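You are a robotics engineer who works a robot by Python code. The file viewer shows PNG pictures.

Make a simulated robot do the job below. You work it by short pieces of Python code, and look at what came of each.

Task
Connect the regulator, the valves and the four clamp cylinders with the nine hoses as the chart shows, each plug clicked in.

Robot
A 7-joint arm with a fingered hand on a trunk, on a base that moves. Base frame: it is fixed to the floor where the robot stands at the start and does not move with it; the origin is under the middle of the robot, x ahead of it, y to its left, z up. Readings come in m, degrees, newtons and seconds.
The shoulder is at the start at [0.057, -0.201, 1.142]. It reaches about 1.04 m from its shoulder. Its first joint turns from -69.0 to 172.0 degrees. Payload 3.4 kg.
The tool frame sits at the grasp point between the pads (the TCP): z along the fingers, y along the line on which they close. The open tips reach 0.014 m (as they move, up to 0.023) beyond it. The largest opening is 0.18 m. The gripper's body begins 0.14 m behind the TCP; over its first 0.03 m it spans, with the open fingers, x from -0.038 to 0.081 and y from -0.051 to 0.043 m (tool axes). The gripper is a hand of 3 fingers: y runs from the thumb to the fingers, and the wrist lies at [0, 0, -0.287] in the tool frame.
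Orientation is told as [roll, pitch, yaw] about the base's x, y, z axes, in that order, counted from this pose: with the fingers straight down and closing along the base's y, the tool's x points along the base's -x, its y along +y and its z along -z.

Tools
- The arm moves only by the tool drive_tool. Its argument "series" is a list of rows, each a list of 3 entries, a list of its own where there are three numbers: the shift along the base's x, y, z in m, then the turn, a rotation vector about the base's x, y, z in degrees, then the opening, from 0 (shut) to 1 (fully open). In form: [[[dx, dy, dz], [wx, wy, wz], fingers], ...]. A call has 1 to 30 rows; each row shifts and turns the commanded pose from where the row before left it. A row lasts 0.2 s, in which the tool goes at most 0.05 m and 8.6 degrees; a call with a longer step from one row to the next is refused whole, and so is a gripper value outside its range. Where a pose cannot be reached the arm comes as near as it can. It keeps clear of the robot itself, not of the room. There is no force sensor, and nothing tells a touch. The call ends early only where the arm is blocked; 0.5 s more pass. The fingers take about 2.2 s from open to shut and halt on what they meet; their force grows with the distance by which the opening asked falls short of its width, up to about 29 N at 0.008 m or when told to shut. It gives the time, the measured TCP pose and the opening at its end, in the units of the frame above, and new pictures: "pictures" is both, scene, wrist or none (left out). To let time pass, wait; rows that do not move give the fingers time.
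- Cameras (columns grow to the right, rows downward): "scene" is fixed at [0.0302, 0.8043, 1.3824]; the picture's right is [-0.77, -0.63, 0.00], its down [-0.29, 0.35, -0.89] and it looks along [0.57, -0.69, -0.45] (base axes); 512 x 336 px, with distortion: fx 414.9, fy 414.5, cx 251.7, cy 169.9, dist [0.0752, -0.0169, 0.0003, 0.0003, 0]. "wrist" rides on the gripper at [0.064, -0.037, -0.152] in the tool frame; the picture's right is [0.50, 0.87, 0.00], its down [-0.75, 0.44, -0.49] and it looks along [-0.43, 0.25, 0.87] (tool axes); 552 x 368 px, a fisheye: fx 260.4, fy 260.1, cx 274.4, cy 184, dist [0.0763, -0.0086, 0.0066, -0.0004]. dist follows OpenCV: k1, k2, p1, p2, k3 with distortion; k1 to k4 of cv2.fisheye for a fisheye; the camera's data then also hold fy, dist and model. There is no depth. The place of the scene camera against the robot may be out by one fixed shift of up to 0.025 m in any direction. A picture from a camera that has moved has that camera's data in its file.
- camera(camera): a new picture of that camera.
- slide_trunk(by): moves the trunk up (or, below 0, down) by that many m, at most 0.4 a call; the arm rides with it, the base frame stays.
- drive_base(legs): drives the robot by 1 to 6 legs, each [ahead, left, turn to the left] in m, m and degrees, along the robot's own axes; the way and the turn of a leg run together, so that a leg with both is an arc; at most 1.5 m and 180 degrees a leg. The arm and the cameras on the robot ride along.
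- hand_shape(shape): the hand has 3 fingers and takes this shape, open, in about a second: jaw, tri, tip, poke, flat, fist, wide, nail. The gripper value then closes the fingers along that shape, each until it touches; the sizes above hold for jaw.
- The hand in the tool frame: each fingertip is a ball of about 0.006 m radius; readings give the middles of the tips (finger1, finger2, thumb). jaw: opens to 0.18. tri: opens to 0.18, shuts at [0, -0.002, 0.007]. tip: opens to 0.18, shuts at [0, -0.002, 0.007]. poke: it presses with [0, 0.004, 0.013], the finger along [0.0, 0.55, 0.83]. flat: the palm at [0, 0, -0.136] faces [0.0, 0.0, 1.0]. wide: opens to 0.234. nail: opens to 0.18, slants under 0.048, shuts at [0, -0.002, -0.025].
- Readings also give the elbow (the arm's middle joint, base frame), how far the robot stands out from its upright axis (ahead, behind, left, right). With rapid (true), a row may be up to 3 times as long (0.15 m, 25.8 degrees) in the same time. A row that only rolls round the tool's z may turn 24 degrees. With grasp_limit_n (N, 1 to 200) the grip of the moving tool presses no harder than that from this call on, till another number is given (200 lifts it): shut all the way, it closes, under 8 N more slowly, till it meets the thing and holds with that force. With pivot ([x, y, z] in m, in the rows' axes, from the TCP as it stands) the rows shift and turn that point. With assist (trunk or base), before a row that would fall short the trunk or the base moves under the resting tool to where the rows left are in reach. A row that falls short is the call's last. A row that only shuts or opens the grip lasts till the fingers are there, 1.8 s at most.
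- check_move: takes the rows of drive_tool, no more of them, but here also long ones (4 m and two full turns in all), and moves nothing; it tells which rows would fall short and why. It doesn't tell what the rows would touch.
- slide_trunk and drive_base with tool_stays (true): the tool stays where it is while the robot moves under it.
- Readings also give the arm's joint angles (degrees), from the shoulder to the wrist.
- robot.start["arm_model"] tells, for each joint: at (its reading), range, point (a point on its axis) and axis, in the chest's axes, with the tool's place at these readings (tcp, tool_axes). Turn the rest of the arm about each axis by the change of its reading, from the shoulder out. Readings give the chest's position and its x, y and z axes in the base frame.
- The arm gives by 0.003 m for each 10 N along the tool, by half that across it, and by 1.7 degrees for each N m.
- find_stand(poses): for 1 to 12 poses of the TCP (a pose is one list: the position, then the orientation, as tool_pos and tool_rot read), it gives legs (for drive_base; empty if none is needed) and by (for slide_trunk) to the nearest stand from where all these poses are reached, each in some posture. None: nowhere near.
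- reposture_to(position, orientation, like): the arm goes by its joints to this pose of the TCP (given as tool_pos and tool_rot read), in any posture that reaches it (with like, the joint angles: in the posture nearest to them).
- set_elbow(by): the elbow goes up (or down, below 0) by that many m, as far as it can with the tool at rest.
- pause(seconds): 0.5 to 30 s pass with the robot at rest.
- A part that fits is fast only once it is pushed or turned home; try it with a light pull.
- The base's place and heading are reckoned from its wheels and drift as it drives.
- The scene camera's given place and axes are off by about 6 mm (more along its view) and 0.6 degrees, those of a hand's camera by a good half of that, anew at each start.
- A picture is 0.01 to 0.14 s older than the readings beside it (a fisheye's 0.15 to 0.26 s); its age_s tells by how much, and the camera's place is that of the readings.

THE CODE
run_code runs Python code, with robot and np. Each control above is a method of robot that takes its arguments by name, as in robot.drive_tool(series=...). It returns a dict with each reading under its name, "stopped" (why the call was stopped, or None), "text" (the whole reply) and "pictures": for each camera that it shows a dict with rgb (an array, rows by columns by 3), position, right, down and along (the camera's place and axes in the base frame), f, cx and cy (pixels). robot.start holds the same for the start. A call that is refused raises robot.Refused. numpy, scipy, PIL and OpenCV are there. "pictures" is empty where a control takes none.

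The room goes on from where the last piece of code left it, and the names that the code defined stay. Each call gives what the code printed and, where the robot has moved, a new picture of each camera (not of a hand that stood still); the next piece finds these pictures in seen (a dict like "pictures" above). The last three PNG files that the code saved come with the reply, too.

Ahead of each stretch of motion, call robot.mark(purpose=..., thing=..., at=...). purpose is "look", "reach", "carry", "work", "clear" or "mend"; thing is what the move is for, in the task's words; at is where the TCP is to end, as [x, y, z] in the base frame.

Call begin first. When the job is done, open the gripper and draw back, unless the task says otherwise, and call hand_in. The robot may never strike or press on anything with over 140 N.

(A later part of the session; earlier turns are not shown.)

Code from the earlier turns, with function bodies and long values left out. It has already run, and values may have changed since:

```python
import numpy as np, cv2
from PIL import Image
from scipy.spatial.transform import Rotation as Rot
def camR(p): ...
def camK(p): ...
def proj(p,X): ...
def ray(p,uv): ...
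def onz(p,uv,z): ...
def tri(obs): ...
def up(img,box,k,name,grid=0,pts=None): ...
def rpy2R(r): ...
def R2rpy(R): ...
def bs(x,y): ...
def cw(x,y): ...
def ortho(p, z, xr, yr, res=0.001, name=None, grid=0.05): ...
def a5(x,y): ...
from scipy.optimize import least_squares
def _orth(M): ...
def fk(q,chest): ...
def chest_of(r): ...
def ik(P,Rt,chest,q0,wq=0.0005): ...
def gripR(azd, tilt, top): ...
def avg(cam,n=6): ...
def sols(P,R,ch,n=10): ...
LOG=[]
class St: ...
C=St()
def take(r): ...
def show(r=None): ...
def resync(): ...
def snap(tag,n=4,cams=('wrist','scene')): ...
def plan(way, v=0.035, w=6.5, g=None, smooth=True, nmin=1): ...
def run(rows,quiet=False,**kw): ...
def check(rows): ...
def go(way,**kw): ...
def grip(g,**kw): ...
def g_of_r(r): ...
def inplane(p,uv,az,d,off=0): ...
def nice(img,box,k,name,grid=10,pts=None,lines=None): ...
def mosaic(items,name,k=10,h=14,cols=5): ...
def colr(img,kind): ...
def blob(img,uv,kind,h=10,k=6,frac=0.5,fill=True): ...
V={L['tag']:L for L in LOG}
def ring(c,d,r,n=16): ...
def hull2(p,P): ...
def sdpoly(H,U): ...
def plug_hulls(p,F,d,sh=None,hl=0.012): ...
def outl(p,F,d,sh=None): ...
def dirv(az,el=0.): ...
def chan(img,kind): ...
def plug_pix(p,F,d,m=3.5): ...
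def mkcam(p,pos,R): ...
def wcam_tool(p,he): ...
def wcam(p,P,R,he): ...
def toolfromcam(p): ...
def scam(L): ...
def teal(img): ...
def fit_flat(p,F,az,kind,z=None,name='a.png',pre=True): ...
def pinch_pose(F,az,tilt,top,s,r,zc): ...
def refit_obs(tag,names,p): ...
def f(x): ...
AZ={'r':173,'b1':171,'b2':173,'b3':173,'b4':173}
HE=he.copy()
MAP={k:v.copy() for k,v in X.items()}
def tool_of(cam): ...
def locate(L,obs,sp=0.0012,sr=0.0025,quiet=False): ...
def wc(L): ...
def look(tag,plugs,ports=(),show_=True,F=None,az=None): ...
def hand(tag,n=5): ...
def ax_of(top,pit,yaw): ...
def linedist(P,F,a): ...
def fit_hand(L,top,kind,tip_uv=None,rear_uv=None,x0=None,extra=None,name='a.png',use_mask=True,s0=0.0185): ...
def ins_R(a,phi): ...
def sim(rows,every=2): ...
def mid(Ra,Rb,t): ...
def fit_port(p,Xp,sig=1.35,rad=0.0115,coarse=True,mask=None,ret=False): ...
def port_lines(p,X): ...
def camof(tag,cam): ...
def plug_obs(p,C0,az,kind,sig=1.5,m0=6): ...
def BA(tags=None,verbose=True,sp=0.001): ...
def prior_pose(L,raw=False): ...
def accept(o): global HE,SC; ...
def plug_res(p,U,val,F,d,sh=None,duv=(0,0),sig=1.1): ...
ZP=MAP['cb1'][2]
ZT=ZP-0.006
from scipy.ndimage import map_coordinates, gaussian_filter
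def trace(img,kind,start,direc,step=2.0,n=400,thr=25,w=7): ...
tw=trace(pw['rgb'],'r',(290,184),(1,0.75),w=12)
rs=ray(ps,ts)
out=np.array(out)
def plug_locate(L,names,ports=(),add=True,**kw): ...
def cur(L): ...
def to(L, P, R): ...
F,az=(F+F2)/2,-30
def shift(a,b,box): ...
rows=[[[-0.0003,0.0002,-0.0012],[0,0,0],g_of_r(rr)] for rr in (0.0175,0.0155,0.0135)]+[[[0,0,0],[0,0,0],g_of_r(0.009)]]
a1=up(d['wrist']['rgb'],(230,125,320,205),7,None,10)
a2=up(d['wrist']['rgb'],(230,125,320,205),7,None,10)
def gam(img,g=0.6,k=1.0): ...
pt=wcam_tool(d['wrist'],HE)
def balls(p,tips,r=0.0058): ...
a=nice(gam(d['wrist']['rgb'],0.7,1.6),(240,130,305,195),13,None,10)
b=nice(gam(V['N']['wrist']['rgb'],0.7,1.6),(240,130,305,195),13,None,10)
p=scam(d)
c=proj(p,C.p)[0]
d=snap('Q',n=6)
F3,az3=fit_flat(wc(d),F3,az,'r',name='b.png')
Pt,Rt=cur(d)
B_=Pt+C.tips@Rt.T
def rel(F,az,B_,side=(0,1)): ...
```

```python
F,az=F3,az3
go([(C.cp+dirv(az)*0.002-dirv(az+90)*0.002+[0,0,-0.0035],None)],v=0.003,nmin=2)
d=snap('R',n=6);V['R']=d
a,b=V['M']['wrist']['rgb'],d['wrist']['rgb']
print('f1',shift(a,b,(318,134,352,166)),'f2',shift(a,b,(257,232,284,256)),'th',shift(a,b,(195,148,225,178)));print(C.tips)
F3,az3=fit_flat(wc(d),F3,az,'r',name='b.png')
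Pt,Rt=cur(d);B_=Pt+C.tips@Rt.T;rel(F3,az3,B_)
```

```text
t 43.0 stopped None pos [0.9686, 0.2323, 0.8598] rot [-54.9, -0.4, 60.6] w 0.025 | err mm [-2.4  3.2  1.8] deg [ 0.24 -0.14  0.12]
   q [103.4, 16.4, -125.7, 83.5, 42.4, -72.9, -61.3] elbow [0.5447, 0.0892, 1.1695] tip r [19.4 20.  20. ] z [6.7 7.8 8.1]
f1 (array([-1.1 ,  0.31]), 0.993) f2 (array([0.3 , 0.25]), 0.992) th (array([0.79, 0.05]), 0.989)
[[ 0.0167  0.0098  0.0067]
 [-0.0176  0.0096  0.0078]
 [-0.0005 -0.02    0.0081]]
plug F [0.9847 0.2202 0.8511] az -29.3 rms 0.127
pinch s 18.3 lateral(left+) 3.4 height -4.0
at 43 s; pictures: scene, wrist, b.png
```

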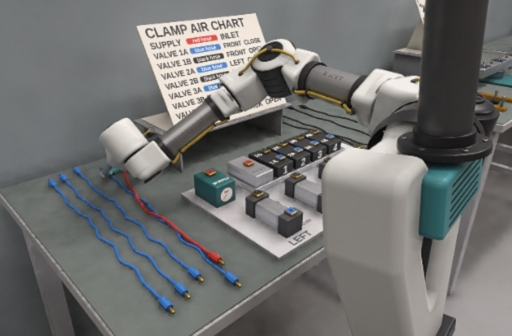

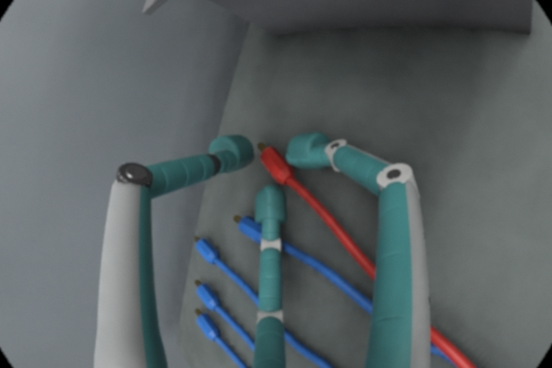

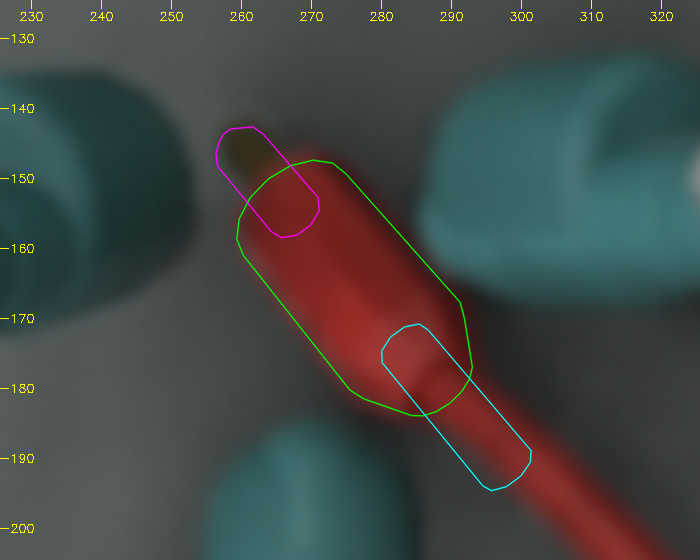

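```python
def ecc(a,b,c,h,guess=(0,0)):
    A=cv2.cvtColor(a,cv2.COLOR_RGB2GRAY).astype(np.float32);B=cv2.cvtColor(b,cv2.COLOR_RGB2GRAY).astype(np.float32)
    x0,y0=int(c[0]-h),int(c[1]-h);M=np.array([[1,0,x0+guess[0]],[0,1,y0+guess[1]]],np.float32)
    cc,M=cv2.findTransformECC(A[y0:y0+2*h,x0:x0+2*h],B,M,cv2.MOTION_TRANSLATION,(3,100,1e-6),None,1);return M[:,2]-[x0,y0]
ref=V['N'];pr_=wc(ref);feat={}
for n in ['fb2','fb3','fb4']: feat[n]=(plug_obs(pr_,MAP['c'+n],AZ[n],'b')[0],ZP)
up(pr_['rgb'],(470,0,552,60),8,'a.png',10)
feat['leg']=(np.array([526.5,32.]),ZT);feat['plate']=(np.array([145.,14.]),0.956)
X3={n:onz(pr_,uv,z)[0] for n,(uv,z) in feat.items()};print(X3)
for t in ['M','N','O','P','Q','R']:
    L=V[t];p=wc(L);obs={}
    for n,(uv,z) in feat.items():
        g=proj(p,X3[n])[0]-uv
        try: obs[n]=uv+ecc(pr_['rgb'],p['rgb'],uv,12,g)
        except Exception as e: pass
    P,R=prior_pose(L);P0_,R0_=prior_pose(ref)
    def f(x):
        c=wcam(L['wrist'],P+x[:3],Rot.from_rotvec(x[3:]).as_matrix()@R0_,HE)
        return np.r_[np.concatenate([(proj(c,X3[n])[0]-uv)/0.2 for n,uv in obs.items()]),x[:3]/0.003,x[3:]/0.003]
    r=least_squares(f,np.zeros(6),x_scale=0.001)
    print(t,len(obs),'vision',((P+r.x[:3]-P0_)*1000).round(1),np.degrees(r.x[3:]).round(2),'reading',((L['p']-ref['p'])*1000).round(1),'cam',((toolfromcam(L['wrist'])[0]-toolfromcam(ref['wrist'])[0])*1000).round(1),np.abs(r.fun[:-6]).max().round(1))
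```

```text
{'fb2': array([1.04465919, 0.32157475, 0.85113754]), 'fb3': array([1.03357824, 0.36607821, 0.85113754]), 'fb4': array([1.02762795, 0.39866347, 0.85113754]), 'leg': array([0.83285481, 0.14189649, 0.84513754]), 'plate': array([0.98085952, 0.16314671, 0.956     ])}
M 5 vision [ 2.7 -0.5  5.5] [ 0.35  0.21 -0.02] reading [ 3.8 -0.3  6.1] cam [4.9 0.2 7.5] 2.0
N 5 vision [0. 0. 0.] [0. 0. 0.] reading [0. 0. 0.] cam [0. 0. 0.] 0.0
O 5 vision [ 0.   0.6 -3.5] [-0.3  -0.24  0.01] reading [-0.4  1.2 -3.3] cam [ 1.   0.5 -3.1] 1.6
P 4 vision [-0.7  0.4 23.1] [ 0.02 -0.05 -0.04] reading [-1.1  1.2 27.6] cam [ 0.5  0.1 28.1] 0.9
Q 5 vision [ 1.4 -0.7 -0.2] [-0.1  -0.03 -0.01] reading [ 1.4 -0.9  0.8] cam [2.1 0.7 1.4] 0.4
R 5 vision [ 1.8 -1.3 -1.4] [-0.03 -0.06  0.01] reading [ 1.9 -2.6 -1.3] cam [ 2.2 -3.2 -2.4] 1.0
at 43 s; pictures: a.png
```

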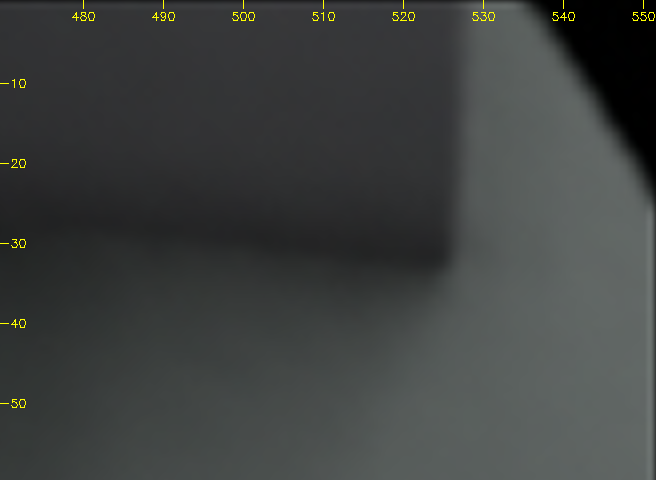

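```python
robot.mark(purpose='reach',thing='red hose plug',at=C.cp.round(3).tolist())
run([[(dirv(az)*0.001+[0,0,0.002]).tolist(),[0,0,0],g_of_r(0.016)],[[0,0,0],[0,0,0],g_of_r(0.016)],[[0,0,0],[0,0,0],g_of_r(0.0128)]]);print(C.tips)
d=snap('S',n=8);V['S']=d
nice(gam(d['wrist']['rgb'],0.7,1.6),(235,125,315,205),11,'a.png',10,None,balls(wcam_tool(d['wrist'],HE),C.tips))
```

```text
t 44.7 stopped None pos [0.9704, 0.231, 0.8612] rot [-54.9, -0.2, 60.6] w 0.012 | err mm [-1.5  2.4  1.2] deg [ 0.07 -0.04  0.12]
   q [103.5, 16.4, -125.7, 83.3, 42.6, -72.9, -61.6] elbow [0.5447, 0.0892, 1.1695] tip r [14.9 14.2 11.9] z [8.  8.8 6.8]
[[ 0.013   0.0072  0.008 ]
 [-0.0118  0.0079  0.0088]
 [-0.0003 -0.0119  0.0068]]
at 45 s; pictures: scene, wrist, a.png
```

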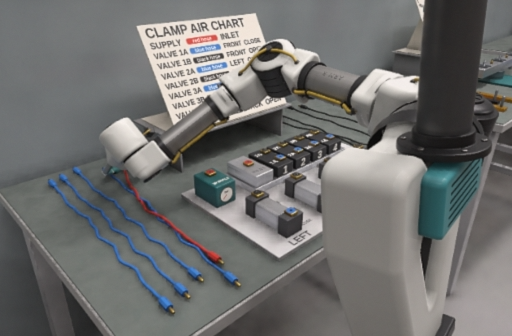

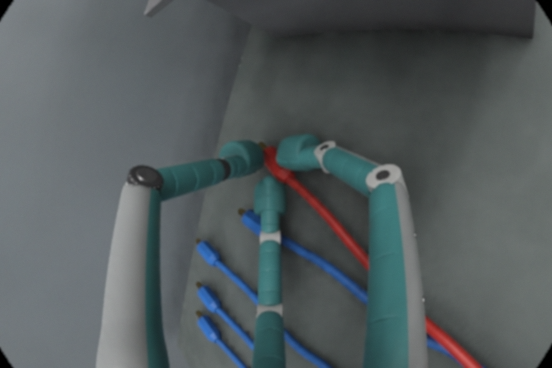

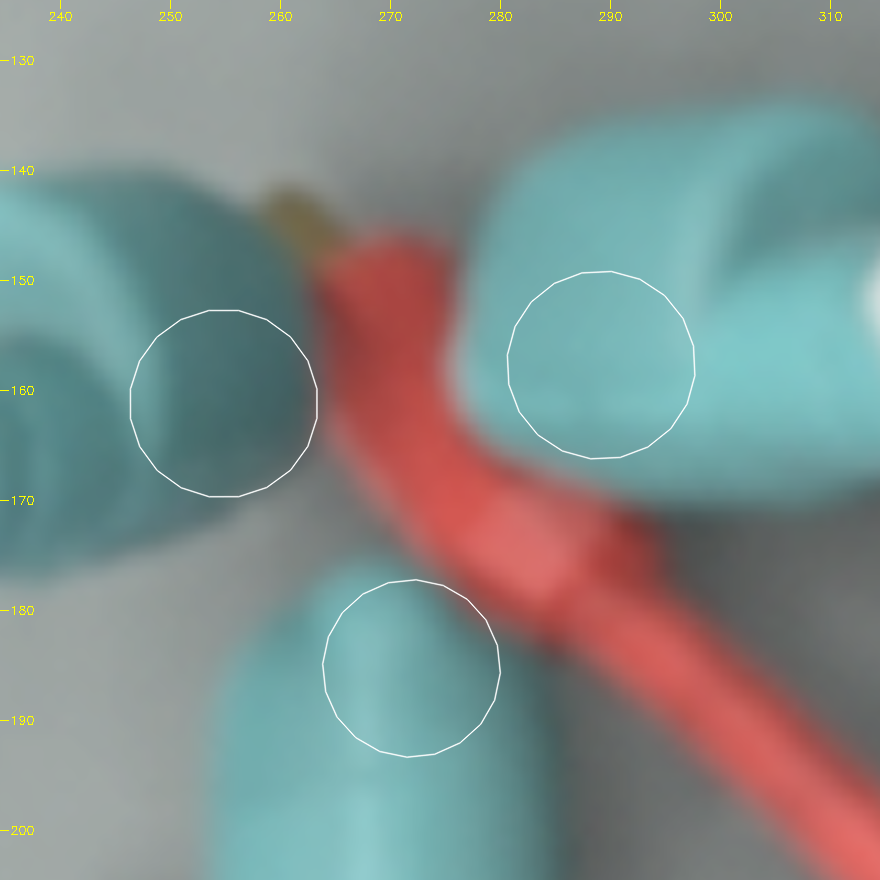

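```python
r=robot.pause(seconds=0.5);take(r);show();print(C.tips)
d=snap('S2',n=8);V['S2']=d
nice(gam(d['wrist']['rgb'],0.7,1.6),(235,125,315,205),11,'a.png',10,None,balls(wcam_tool(d['wrist'],HE),C.tips))
```

```text
t 45.3 stopped None pos [0.9708, 0.2331, 0.86] rot [-54.9, -0.2, 60.6] w 0.0136 | err mm [-1.1  4.5 -0. ] deg [ 0.07 -0.04  0.12]
   q [103.5, 16.4, -125.7, 83.2, 42.6, -72.8, -61.6] elbow [0.5447, 0.0892, 1.1695] tip r [15.7 14.2 12.6] z [8.  8.8 6.9]
[[ 0.0134  0.0081  0.008 ]
 [-0.0118  0.0079  0.0088]
 [ 0.0007 -0.0126  0.0069]]
at 46 s; pictures: scene, wrist, a.png
```

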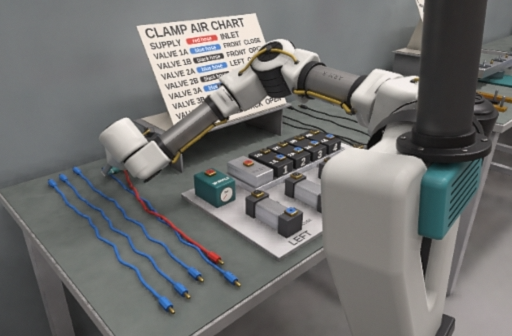

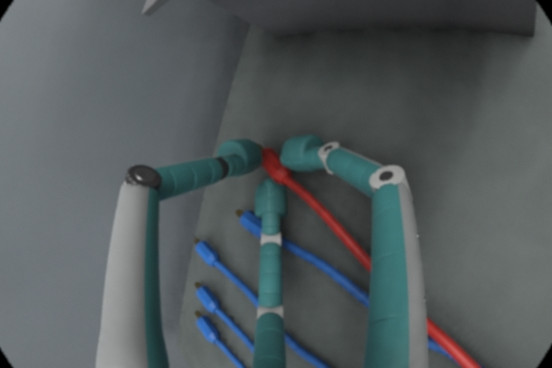

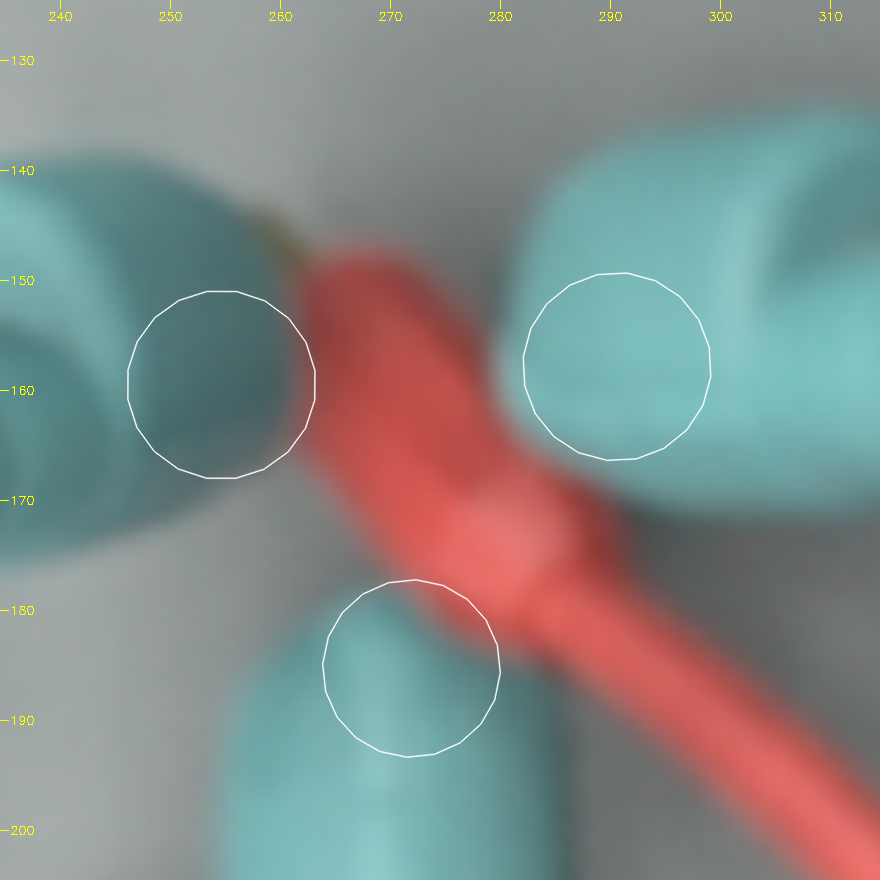

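```python
g1=0.0104/0.18
run([[[0,0,0],[0,0,0],g1]]*3,grasp_limit_n=5);print(C.tips)
d=snap('T',n=8);V['T']=d
nice(gam(d['wrist']['rgb'],0.7,1.6),(235,125,315,205),11,'a.png',10,None,balls(wcam_tool(d['wrist'],HE),C.tips))
```

```text
t 46.9 stopped None pos [0.971, 0.2329, 0.86] rot [-54.9, -0.2, 60.6] w 0.0095 | err mm [-0.9  4.3 -0. ] deg [ 0.07 -0.04  0.12]
   q [103.5, 16.3, -125.8, 83.2, 42.6, -72.9, -61.6] elbow [0.5441, 0.0892, 1.1665] tip r [13.9 14.2 11.5] z [8.1 8.4 8.3]
[[ 0.0122  0.0067  0.0081]
 [-0.012   0.0076  0.0084]
 [-0.0001 -0.0115  0.0083]]
at 47 s; pictures: scene, wrist, a.png
```

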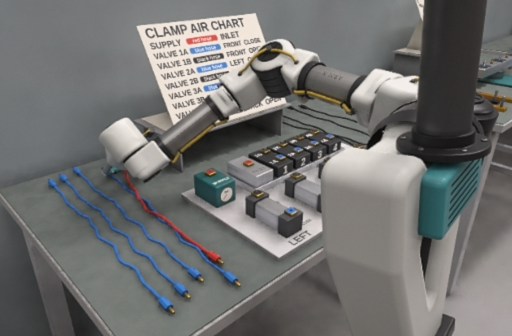

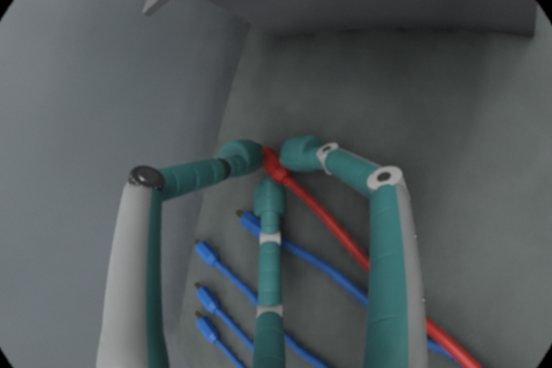

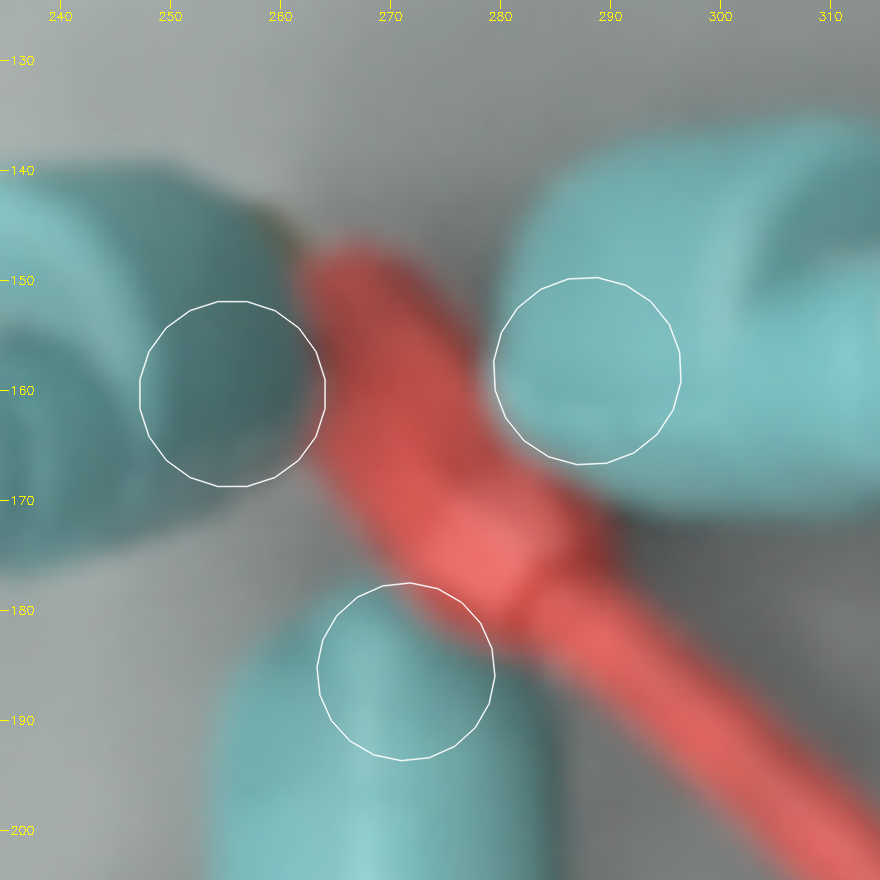

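```python
robot.mark(purpose='carry',thing='red hose plug to INLET',at=(C.cp+[0,0,0.03]).round(3).tolist())
go([(C.cp+[0,0,0.03],None)],v=0.008);print(C.tips)
def hand(tag,n=6,prev=None):
    d=snap(tag,n=n);V[tag]=d
    k=110/max(np.median(d['wrist']['rgb'][125:205,235:315]),40)
    a=nice(gam(d['wrist']['rgb'],0.75,min(k,1.7)),(235,125,315,205),8,None,10)
    p=scam(d);c=proj(p,cur(d)[0])[0];b=nice(gam(p['rgb'],0.85,1.1),(int(c[0])-32,int(c[1])-30,int(c[0])+32,int(c[1])+34),10,None,10)
    ims=[a,b]
    if prev: ims=[nice(gam(V[prev]['wrist']['rgb'],0.75,min(k,1.7)),(235,125,315,205),8,None,10)]+ims
    Image.fromarray(np.hstack(ims)).save('a.png');return d
d=hand('U',prev='T')
```

```text
t 48.6 stopped None pos [0.9694, 0.2301, 0.8898] rot [-54.9, -0.2, 60.6] w 0.0103 | err mm [-2.5  1.5 -0.2] deg [ 0.07 -0.04  0.12]
   q [105.9, 17.3, -124.3, 84.9, 44.3, -74.2, -63.7] elbow [0.5405, 0.0804, 1.1822] tip r [12.4 13.1 11.5] z [7.8 8.  8.3]
[[ 0.011   0.0057  0.0078]
 [-0.0115  0.0062  0.008 ]
 [-0.0001 -0.0115  0.0083]]
at 49 s; pictures: scene, wrist, a.png
```

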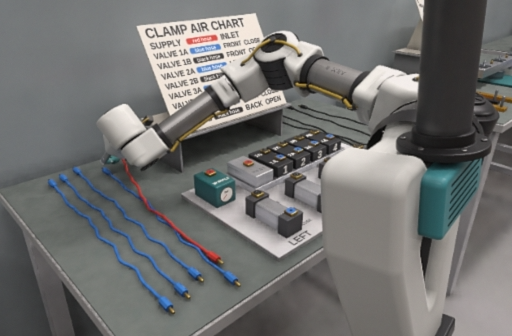

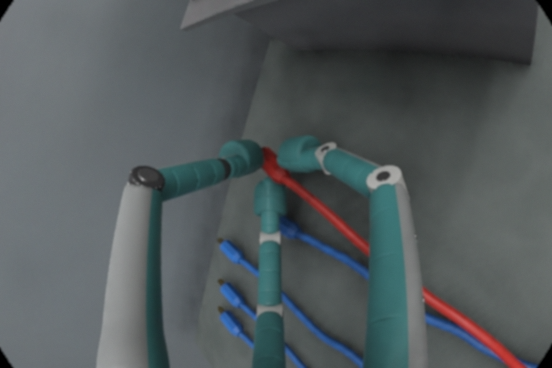

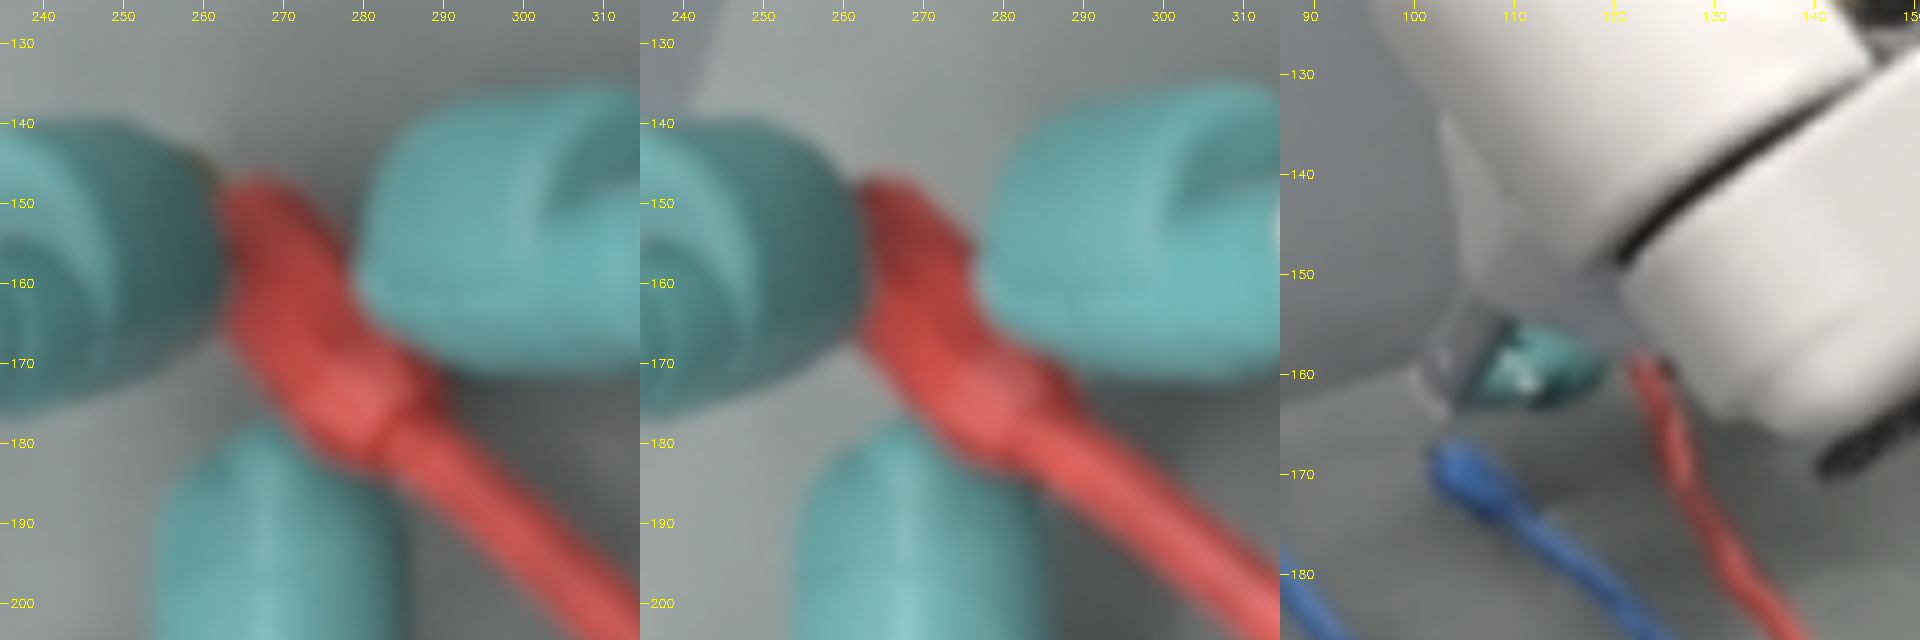

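```python
g1=0.007/0.18
run([[[0,0,0],[0,0,0],g1]]*3,grasp_limit_n=4);print(C.tips)
d=hand('V',prev='U')
```

```text
t 49.8 stopped None pos [0.9714, 0.2309, 0.8885] rot [-54.9, -0.2, 60.6] w 0.0104 | err mm [-0.5  2.3 -1.5] deg [ 0.07 -0.04  0.12]
   q [105.8, 17.2, -124.3, 84.7, 44.2, -74.1, -63.7] elbow [0.5442, 0.0814, 1.1833] tip r [11.8 12.4  7. ] z [6.4 6.9 5.8]
[[ 0.0107  0.0049  0.0064]
 [-0.0114  0.005   0.0069]
 [ 0.     -0.007   0.0058]]
at 50 s; pictures: scene, wrist, a.png
```

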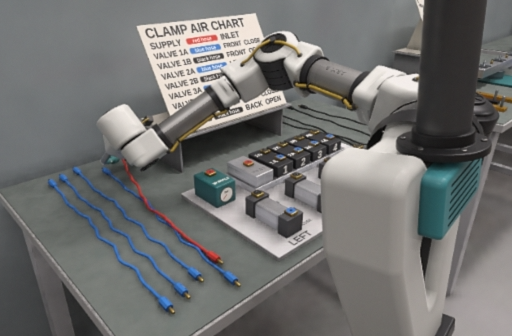

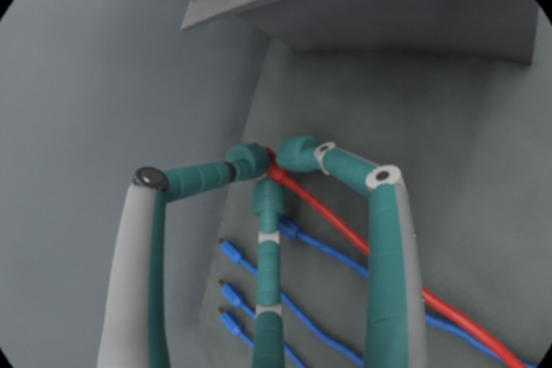

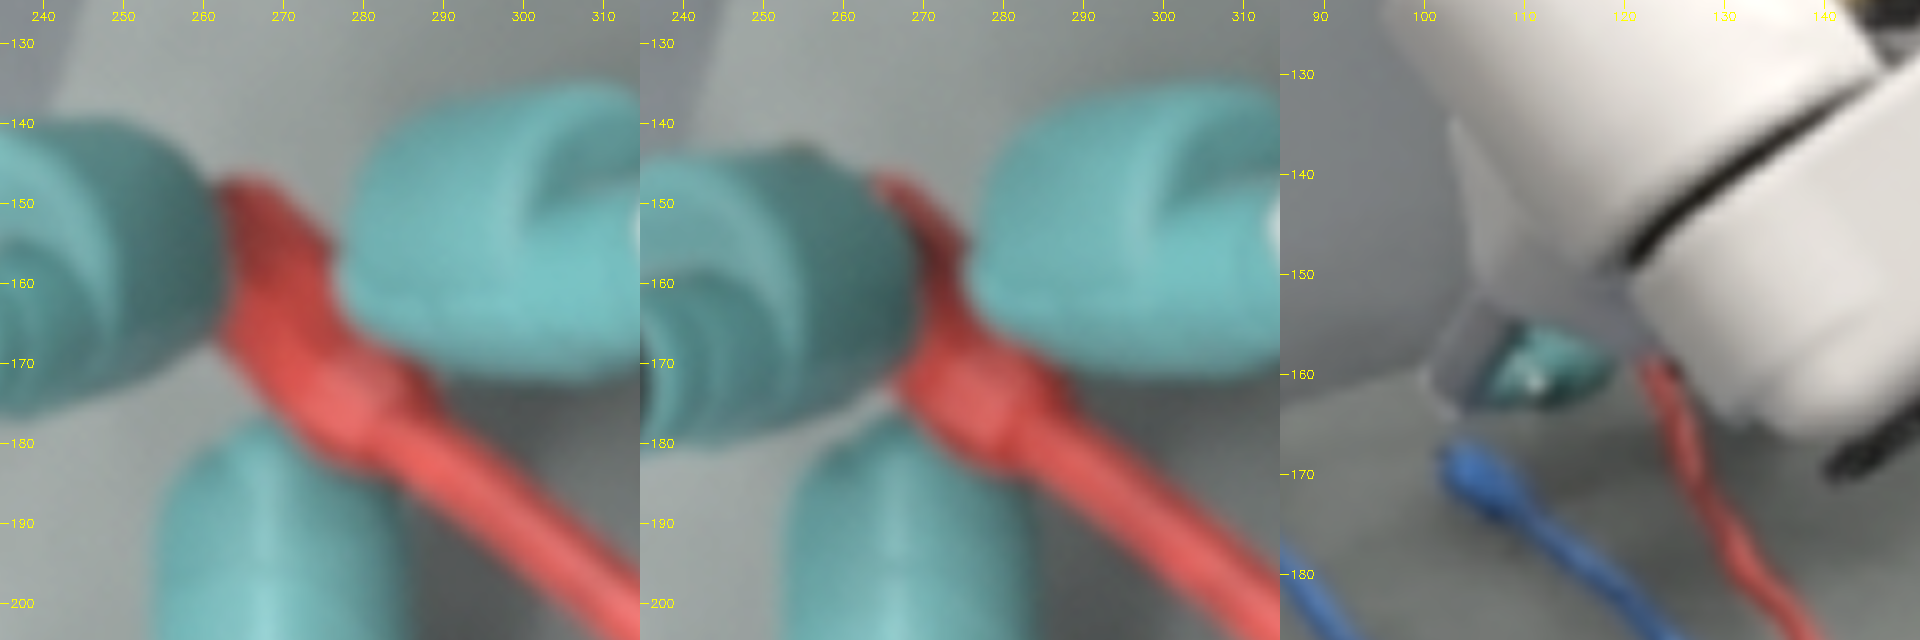

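```python
ah=ax_of('th',38,0);tiph=np.array([0,0.005,0.0066])+ah*0.032
Ri=ins_R(ah,115);Pi=MAP['INL']+[0,0,0.03]-Ri@tiph
print(Pi,R2rpy(Ri),np.degrees(Rot.from_matrix(Ri@C.cR.T).as_rotvec()))
way=[(np.array([0.91,0.25,0.98]),mid(C.cR,Ri,0.3)),(np.array([0.82,0.25,1.03]),mid(C.cR,Ri,0.55)),(np.array([0.70,0.16,1.04]),mid(C.cR,Ri,0.85)),(Pi,Ri)]
rows=plan(way,v=0.03,w=7);print(len(rows),check(rows));sim(rows)
go(way[:2],v=0.025,w=6);print(C.tips)
d=hand('W',prev='V')
```

```text
[0.64401213 0.07093413 0.97585379] [38.  0. 25.] [ 69.04502947  63.92806928 -27.15938865]
18 every row is in reach
fingertips at the last pose, as now bent (base frame): [[0.629, 0.075, 0.973], [0.649, 0.085, 0.973], [0.643, 0.071, 0.967]]
0 [0.963 0.232 0.903] [ 107.   18. -122.   85.   49.  -74.  -66.] 0.0 0.0 elb [0.54 0.07 1.19] wr [0.77 0.34 1.08]
2 [0.935 0.241 0.943] [ 111.   20. -114.   86.   65.  -77.  -72.] 0.0 0.0 elb [0.53 0.06 1.22] wr [0.78 0.33 1.17]
4 [0.902 0.249 0.983] [ 114.   22. -106.   84.   80.  -82.  -76.] 0.0 0.0 elb [0.52 0.05 1.24] wr [0.79 0.31 1.24]
6 [0.853 0.25  1.012] [116.  27. -99.  84.  93. -87. -76.] 0.0 0.0 elb [0.51 0.02 1.25] wr [0.78 0.27 1.29]
8 [0.803 0.236 1.031] [117.  33. -94.  86. 105. -91. -75.] 0.0 0.0 elb [ 0.49 -0.02  1.26] wr [0.78 0.21 1.32]
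10 [0.756 0.202 1.035] [117.  41. -91.  89. 114. -93. -75.] 0.0 0.0 elb [ 0.46 -0.06  1.25] wr [0.76 0.14 1.31]
12 [0.71  0.166 1.037] [116.  50. -90.  91. 124. -95. -75.] 0.0 0.0 elb [ 0.43 -0.11  1.23] wr [0.75 0.06 1.3 ]
14 [0.678 0.125 1.014] [113.  57. -90.  92. 128. -96. -77.] 0.0 0.0 elb [ 0.4  -0.14  1.21] wr [ 0.73 -0.01  1.26]
16 [0.652 0.084 0.985] [110.  63. -90.  90. 132. -97. -82.] 0.0 0.0 elb [ 0.37 -0.16  1.18] wr [ 0.72 -0.07  1.22]
17 [0.644 0.071 0.976] [109.  65. -91.  90. 133. -97. -83.] 0.0 0.0 elb [ 0.36 -0.17  1.18] wr [ 0.72 -0.09  1.2 ]
t 52.5 stopped None pos [0.8191, 0.2532, 1.03] rot [-3.7, -7.7, 40.7] w 0.0082 | err mm [-0.9  3.2  0. ] deg [ 0.04 -0.06 -0.02]
   q [118.0, 29.9, -95.7, 86.3, 101.7, -89.7, -74.0] elbow [0.495, 0.0049, 1.2617] tip r [11.8 12.4  7.6] z [6.4 6.9 7.4]
[[ 0.0107  0.0049  0.0064]
 [-0.0114  0.005   0.0069]
 [-0.0001 -0.0076  0.0074]]
at 55 s; pictures: scene, wrist, a.png
```

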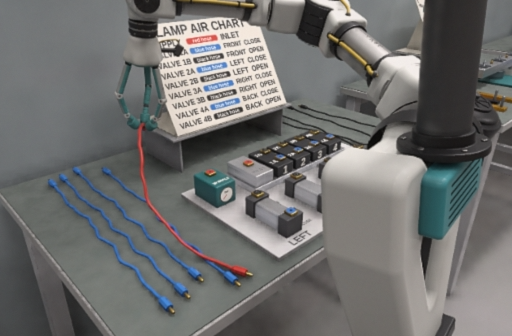

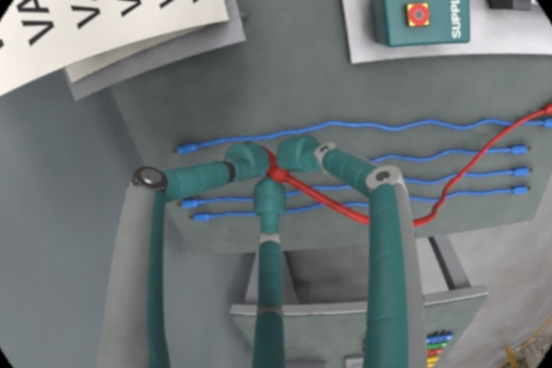

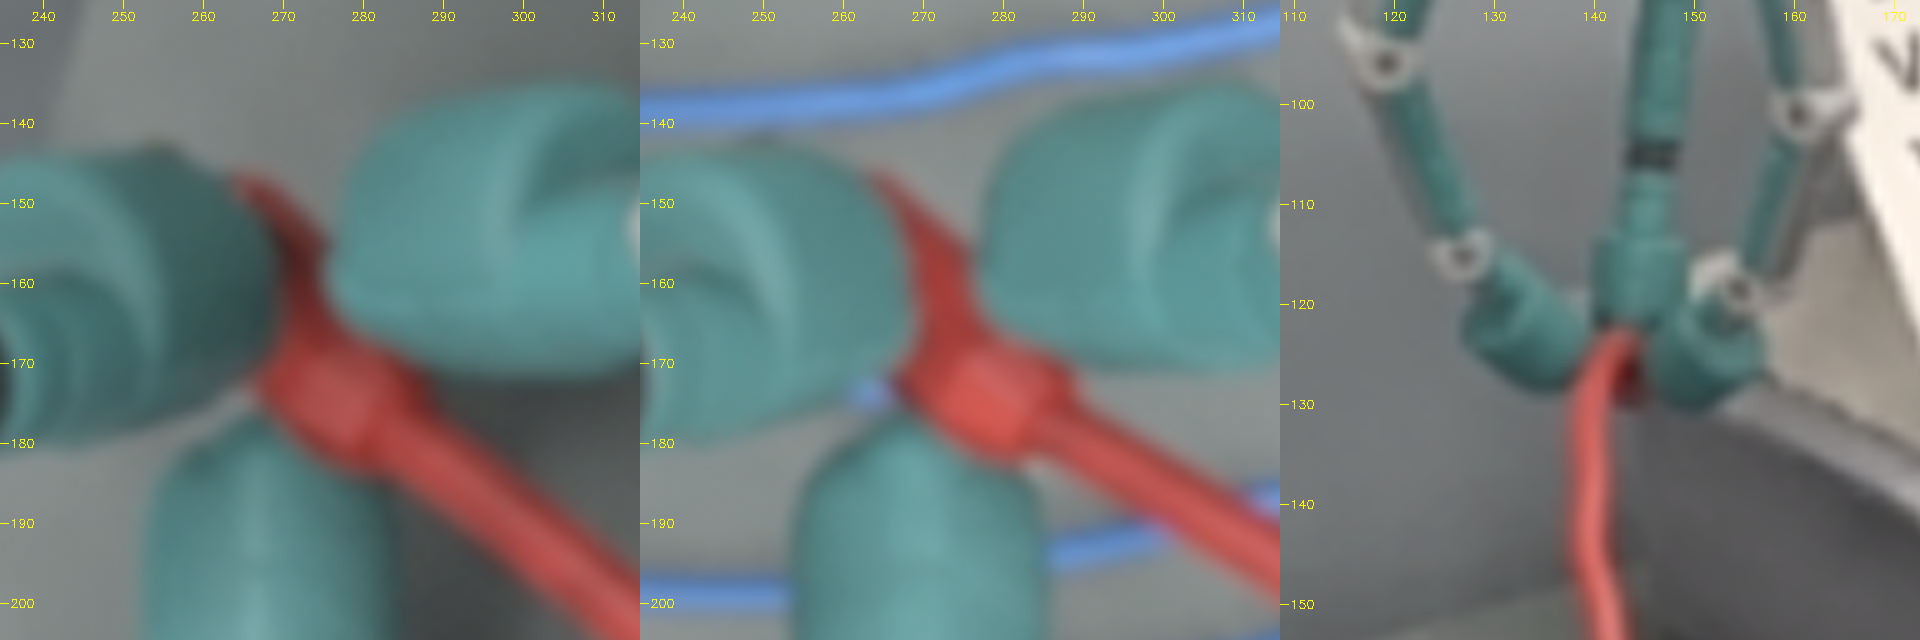

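```python
d=snap('W',n=6);V['W']=d
def centerline(img,kind,thr):
    from skimage.morphology import skeletonize
    return skeletonize(gaussian_filter(chan(img,kind),0.8)>thr)
pw=wc(d);ps=scam(d)
ts=trace(ps['rgb'],'r',(139.5,133),(0,1),step=1,w=4,n=200)
tw1=trace(pw['rgb'],'r',(288,180),(1,0.5),w=12,n=40);tw2=trace(pw['rgb'],'r',(417,222),(1,-0.2),w=8,n=120)
tw=np.vstack([tw1,tw2]);rs=ray(ps,ts);out=[];j0=0
for uv in tw[::3]:
    v=ray(pw,uv)[0];n=np.cross(v,rs);dist=np.abs(n@(ps['position']-pw['position']))/np.linalg.norm(n,axis=1);j=j0+dist[j0:].argmin()
    X,e=tri([(pw,uv),(ps,ts[j])])
    if dist[j]<0.002: out.append(X)
HW=np.array(out);print(HW.round(3))
up(pw['rgb'],(250,50,552,260),4,'a.png',pts=tw[::3]);up(ps['rgb'],(100,100,280,300),5,'b.png',pts=ts[::4])
```

```text
Traceback (most recent call last):
  File "code57", line 8, in <module>
    tw=np.vstack([tw1,tw2]);rs=ray(ps,ts);out=[];j0=0
                               ~~~^^^^^^^
cv2.error: OpenCV(4.12.0) /io/opencv/modules/calib3d/src/undistort.dispatch.cpp:347: error: (-215:Assertion failed) CV_IS_MAT(_src) && CV_IS_MAT(_dst) && (_src->rows == 1 || _src->cols == 1) && (_dst->rows == 1 || _dst->cols == 1) && _src->cols + _src->rows - 1 == _dst->rows + _dst->cols - 1 && (CV_MAT_TYPE(_src->type) == CV_32FC2 || CV_MAT_TYPE(_src->type) == CV_64FC2) && (CV_MAT_TYPE(_dst->type) == CV_32FC2 || CV_MAT_TYPE(_dst->type) == CV_64FC2) in function 'cvUndistortPointsInternal'
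at 58 s; pictures: none, as the robot has not moved
```

```python
d=snap('W',n=6);V['W']=d;pw=wc(d);ps=scam(d)
from scipy.ndimage import distance_transform_edt, maximum_filter
def ridge(img,kind,thr,box=None,s=1.0):
    m=gaussian_filter(chan(img,kind),s);k=4;M=cv2.resize(m,None,fx=k,fy=k,interpolation=cv2.INTER_CUBIC)
    b=(M>thr)&(M>0.55*maximum_filter(M,4*k));D=distance_transform_edt(b);sk=(D>=maximum_filter(D,3)-0.6)&(D>2.5)
    v,u=np.nonzero(sk);U=(np.c_[u,v]-(k-1)/2)/k
    if box: U=U[(U[:,0]>box[0])&(U[:,1]>box[1])&(U[:,0]<box[2])&(U[:,1]<box[3])]
    return U
ts=ridge(ps['rgb'],'r',35,(120,120,260,290));ts=ts[~((ts[:,0]>195)&(ts[:,1]<200))];tw=ridge(pw['rgb'],'r',35,(288,90,552,260))
tw=tw[np.argsort(tw[:,0])];rs=ray(ps,ts);out=[]
for uv in tw[::len(tw)//45]:
    v=ray(pw,uv)[0];n=np.cross(v,rs);dist=np.abs(n@(ps['position']-pw['position']))/np.linalg.norm(n,axis=1);j=dist.argmin()
    X,e=tri([(pw,uv),(ps,ts[j])])
    if dist[j]<0.002: out.append(X)
HW=np.array(out);print(HW.round(3))
up(pw['rgb'],(250,50,552,260),4,'a.png');up(ps['rgb'],(100,100,280,300),5,'b.png',grid=10,pts=proj(ps,HW))
```

```text
[[0.835 0.299 0.857]
 [0.829 0.302 0.855]
 [0.799 0.322 0.856]
 [0.775 0.339 0.852]
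 [0.769 0.342 0.856]
 [0.763 0.346 0.859]
 [0.756 0.35  0.859]
 [0.75  0.354 0.858]
 [0.744 0.357 0.859]
 [0.736 0.362 0.856]
 [0.728 0.365 0.855]
 [0.722 0.368 0.854]
 [0.714 0.372 0.854]
 [0.707 0.376 0.852]
 [0.698 0.379 0.853]
 [0.692 0.381 0.851]
 [0.684 0.383 0.85 ]
 [0.674 0.386 0.847]
 [0.669 0.388 0.847]
 [0.658 0.39  0.847]
 [0.649 0.392 0.848]
 [0.641 0.393 0.849]
 [0.635 0.394 0.851]
 [0.628 0.395 0.852]
 [0.621 0.395 0.852]
 [0.612 0.395 0.853]
 [0.605 0.395 0.854]
 [0.597 0.395 0.854]
 [0.588 0.394 0.854]
 [0.581 0.393 0.855]
 [0.574 0.391 0.854]
 [0.565 0.389 0.852]
 [0.555 0.388 0.851]
 [0.548 0.387 0.851]
 [0.54  0.385 0.851]
 [0.532 0.383 0.852]
 [0.522 0.38  0.851]
 [0.514 0.378 0.851]
 [0.505 0.376 0.85 ]
 [0.497 0.374 0.851]
 [0.49  0.372 0.851]
 [0.483 0.369 0.853]
 [0.474 0.366 0.853]
 [0.465 0.363 0.852]
 [0.455 0.361 0.852]
 [0.448 0.36  0.852]
 [0.435 0.356 0.851]]
at 58 s; pictures: a.png, b.png
```

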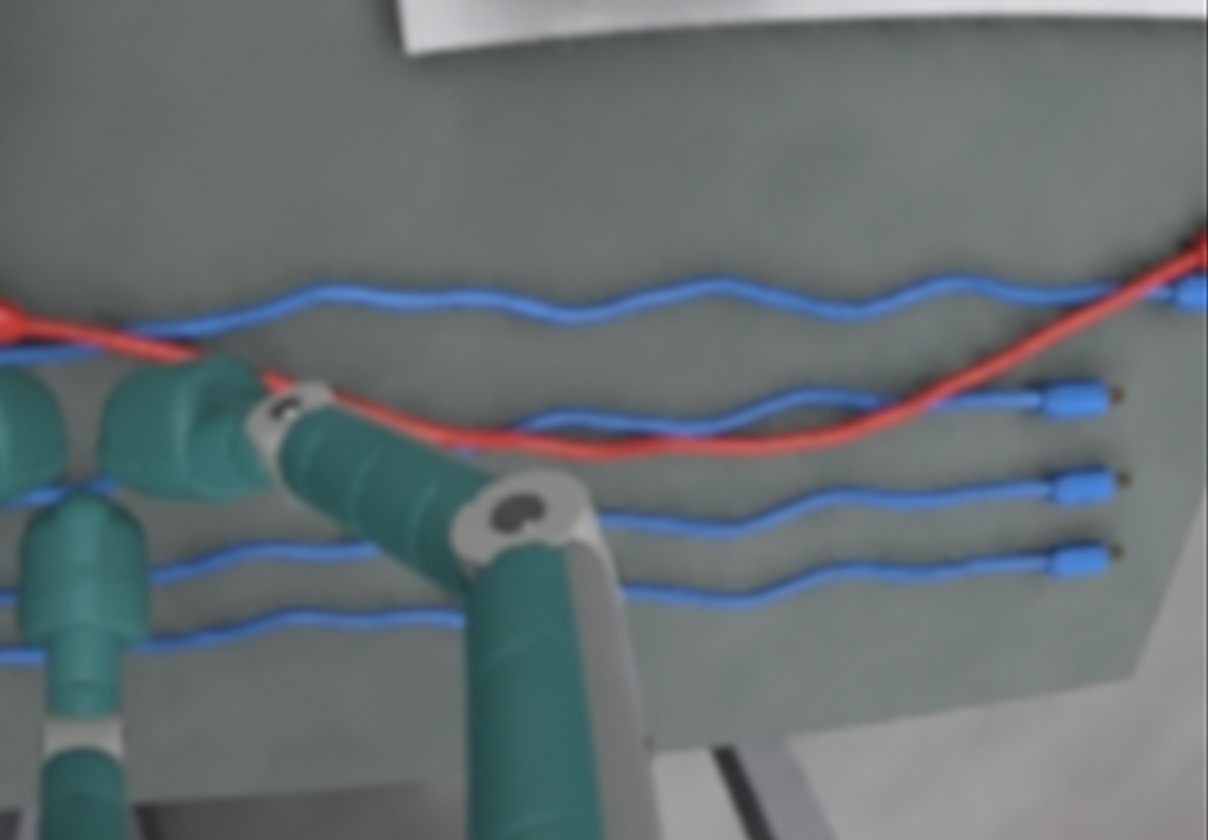

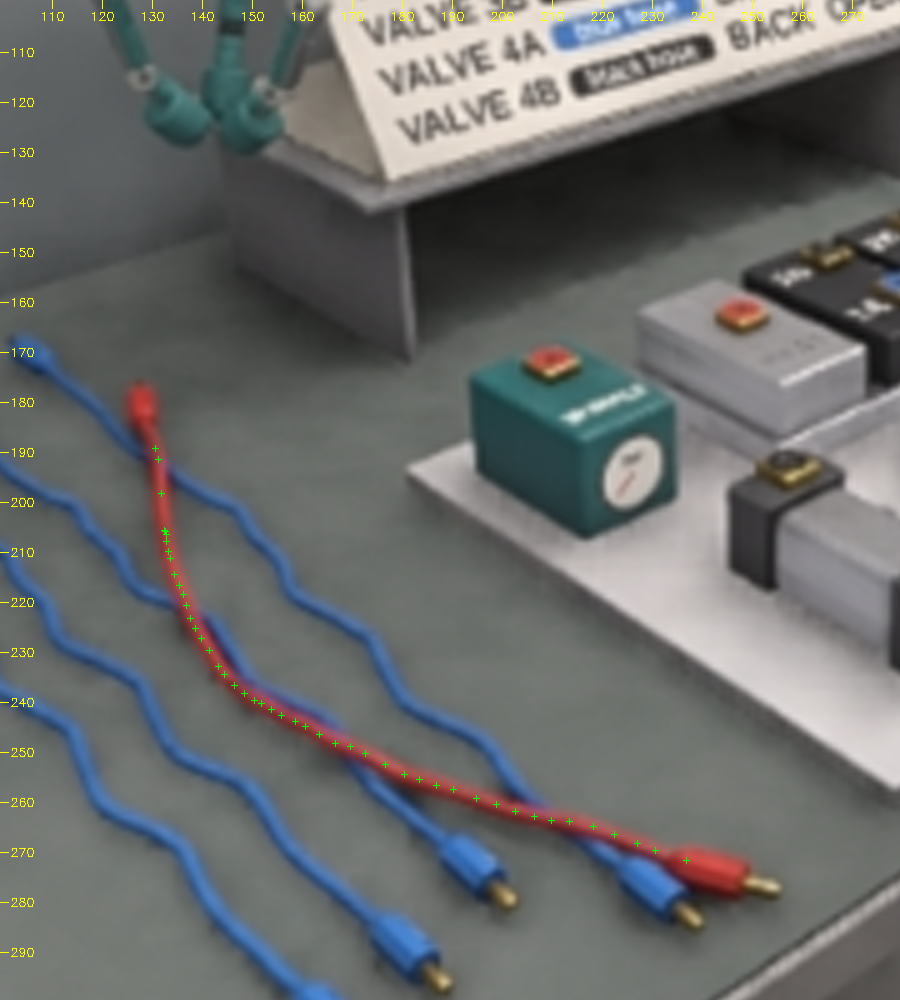

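```python
Wl=[L for L in LOG if L['tag']=='W'][0];V['W1']=Wl;pw=wc(Wl);ps=scam(Wl)
ts=ridge(ps['rgb'],'r',35,(120,120,260,290));ts=ts[~((ts[:,0]>195)&(ts[:,1]<200))];tw=ridge(pw['rgb'],'r',35,(288,90,552,260))
tw=tw[np.argsort(tw[:,0])];rs=ray(ps,ts);out=[]
for uv in tw[::len(tw)//50]:
    v=ray(pw,uv)[0];n=np.cross(v,rs);dist=np.abs(n@(ps['position']-pw['position']))/np.linalg.norm(n,axis=1);j=dist.argmin()
    X,e=tri([(pw,uv),(ps,ts[j])])
    if dist[j]<0.002: out.append(X)
HW=np.array(out);print(HW.round(3))
Pt,Rt=cur(Wl);ah=ax_of('th',40,0);print('axis',Rt@ah,'rear',Pt+Rt@(np.array([0,0.005,0.0066])-ah*0.01))
up(pw['rgb'],(250,50,552,260),4,'a.png');up(ps['rgb'],(100,100,280,300),5,'b.png',grid=10,pts=proj(ps,HW))
```

```text
[[0.809 0.261 1.026]
 [0.722 0.334 1.021]
 [0.717 0.337 1.017]
 [0.711 0.341 1.013]
 [0.706 0.343 1.009]
 [0.698 0.349 0.999]
 [0.687 0.362 0.979]
 [0.678 0.367 0.968]
 [0.67  0.37  0.956]
 [0.662 0.376 0.942]
 [0.654 0.378 0.931]
 [0.646 0.379 0.924]
 [0.636 0.379 0.918]
 [0.628 0.378 0.912]
 [0.621 0.378 0.907]
 [0.609 0.378 0.899]
 [0.597 0.378 0.89 ]
 [0.586 0.377 0.882]
 [0.577 0.375 0.877]
 [0.567 0.375 0.87 ]
 [0.557 0.373 0.865]
 [0.548 0.371 0.862]
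 [0.535 0.369 0.857]
 [0.523 0.367 0.853]
 [0.515 0.364 0.853]
 [0.506 0.362 0.852]
 [0.499 0.359 0.851]
 [0.49  0.357 0.85 ]
 [0.482 0.356 0.85 ]
 [0.472 0.355 0.85 ]
 [0.464 0.354 0.85 ]
 [0.454 0.353 0.85 ]
 [0.443 0.351 0.852]]
axis [ 0.52272786 -0.46196146 -0.71648252] rear [0.81156246 0.26147637 1.0292837 ]
at 58 s; pictures: a.png, b.png
```

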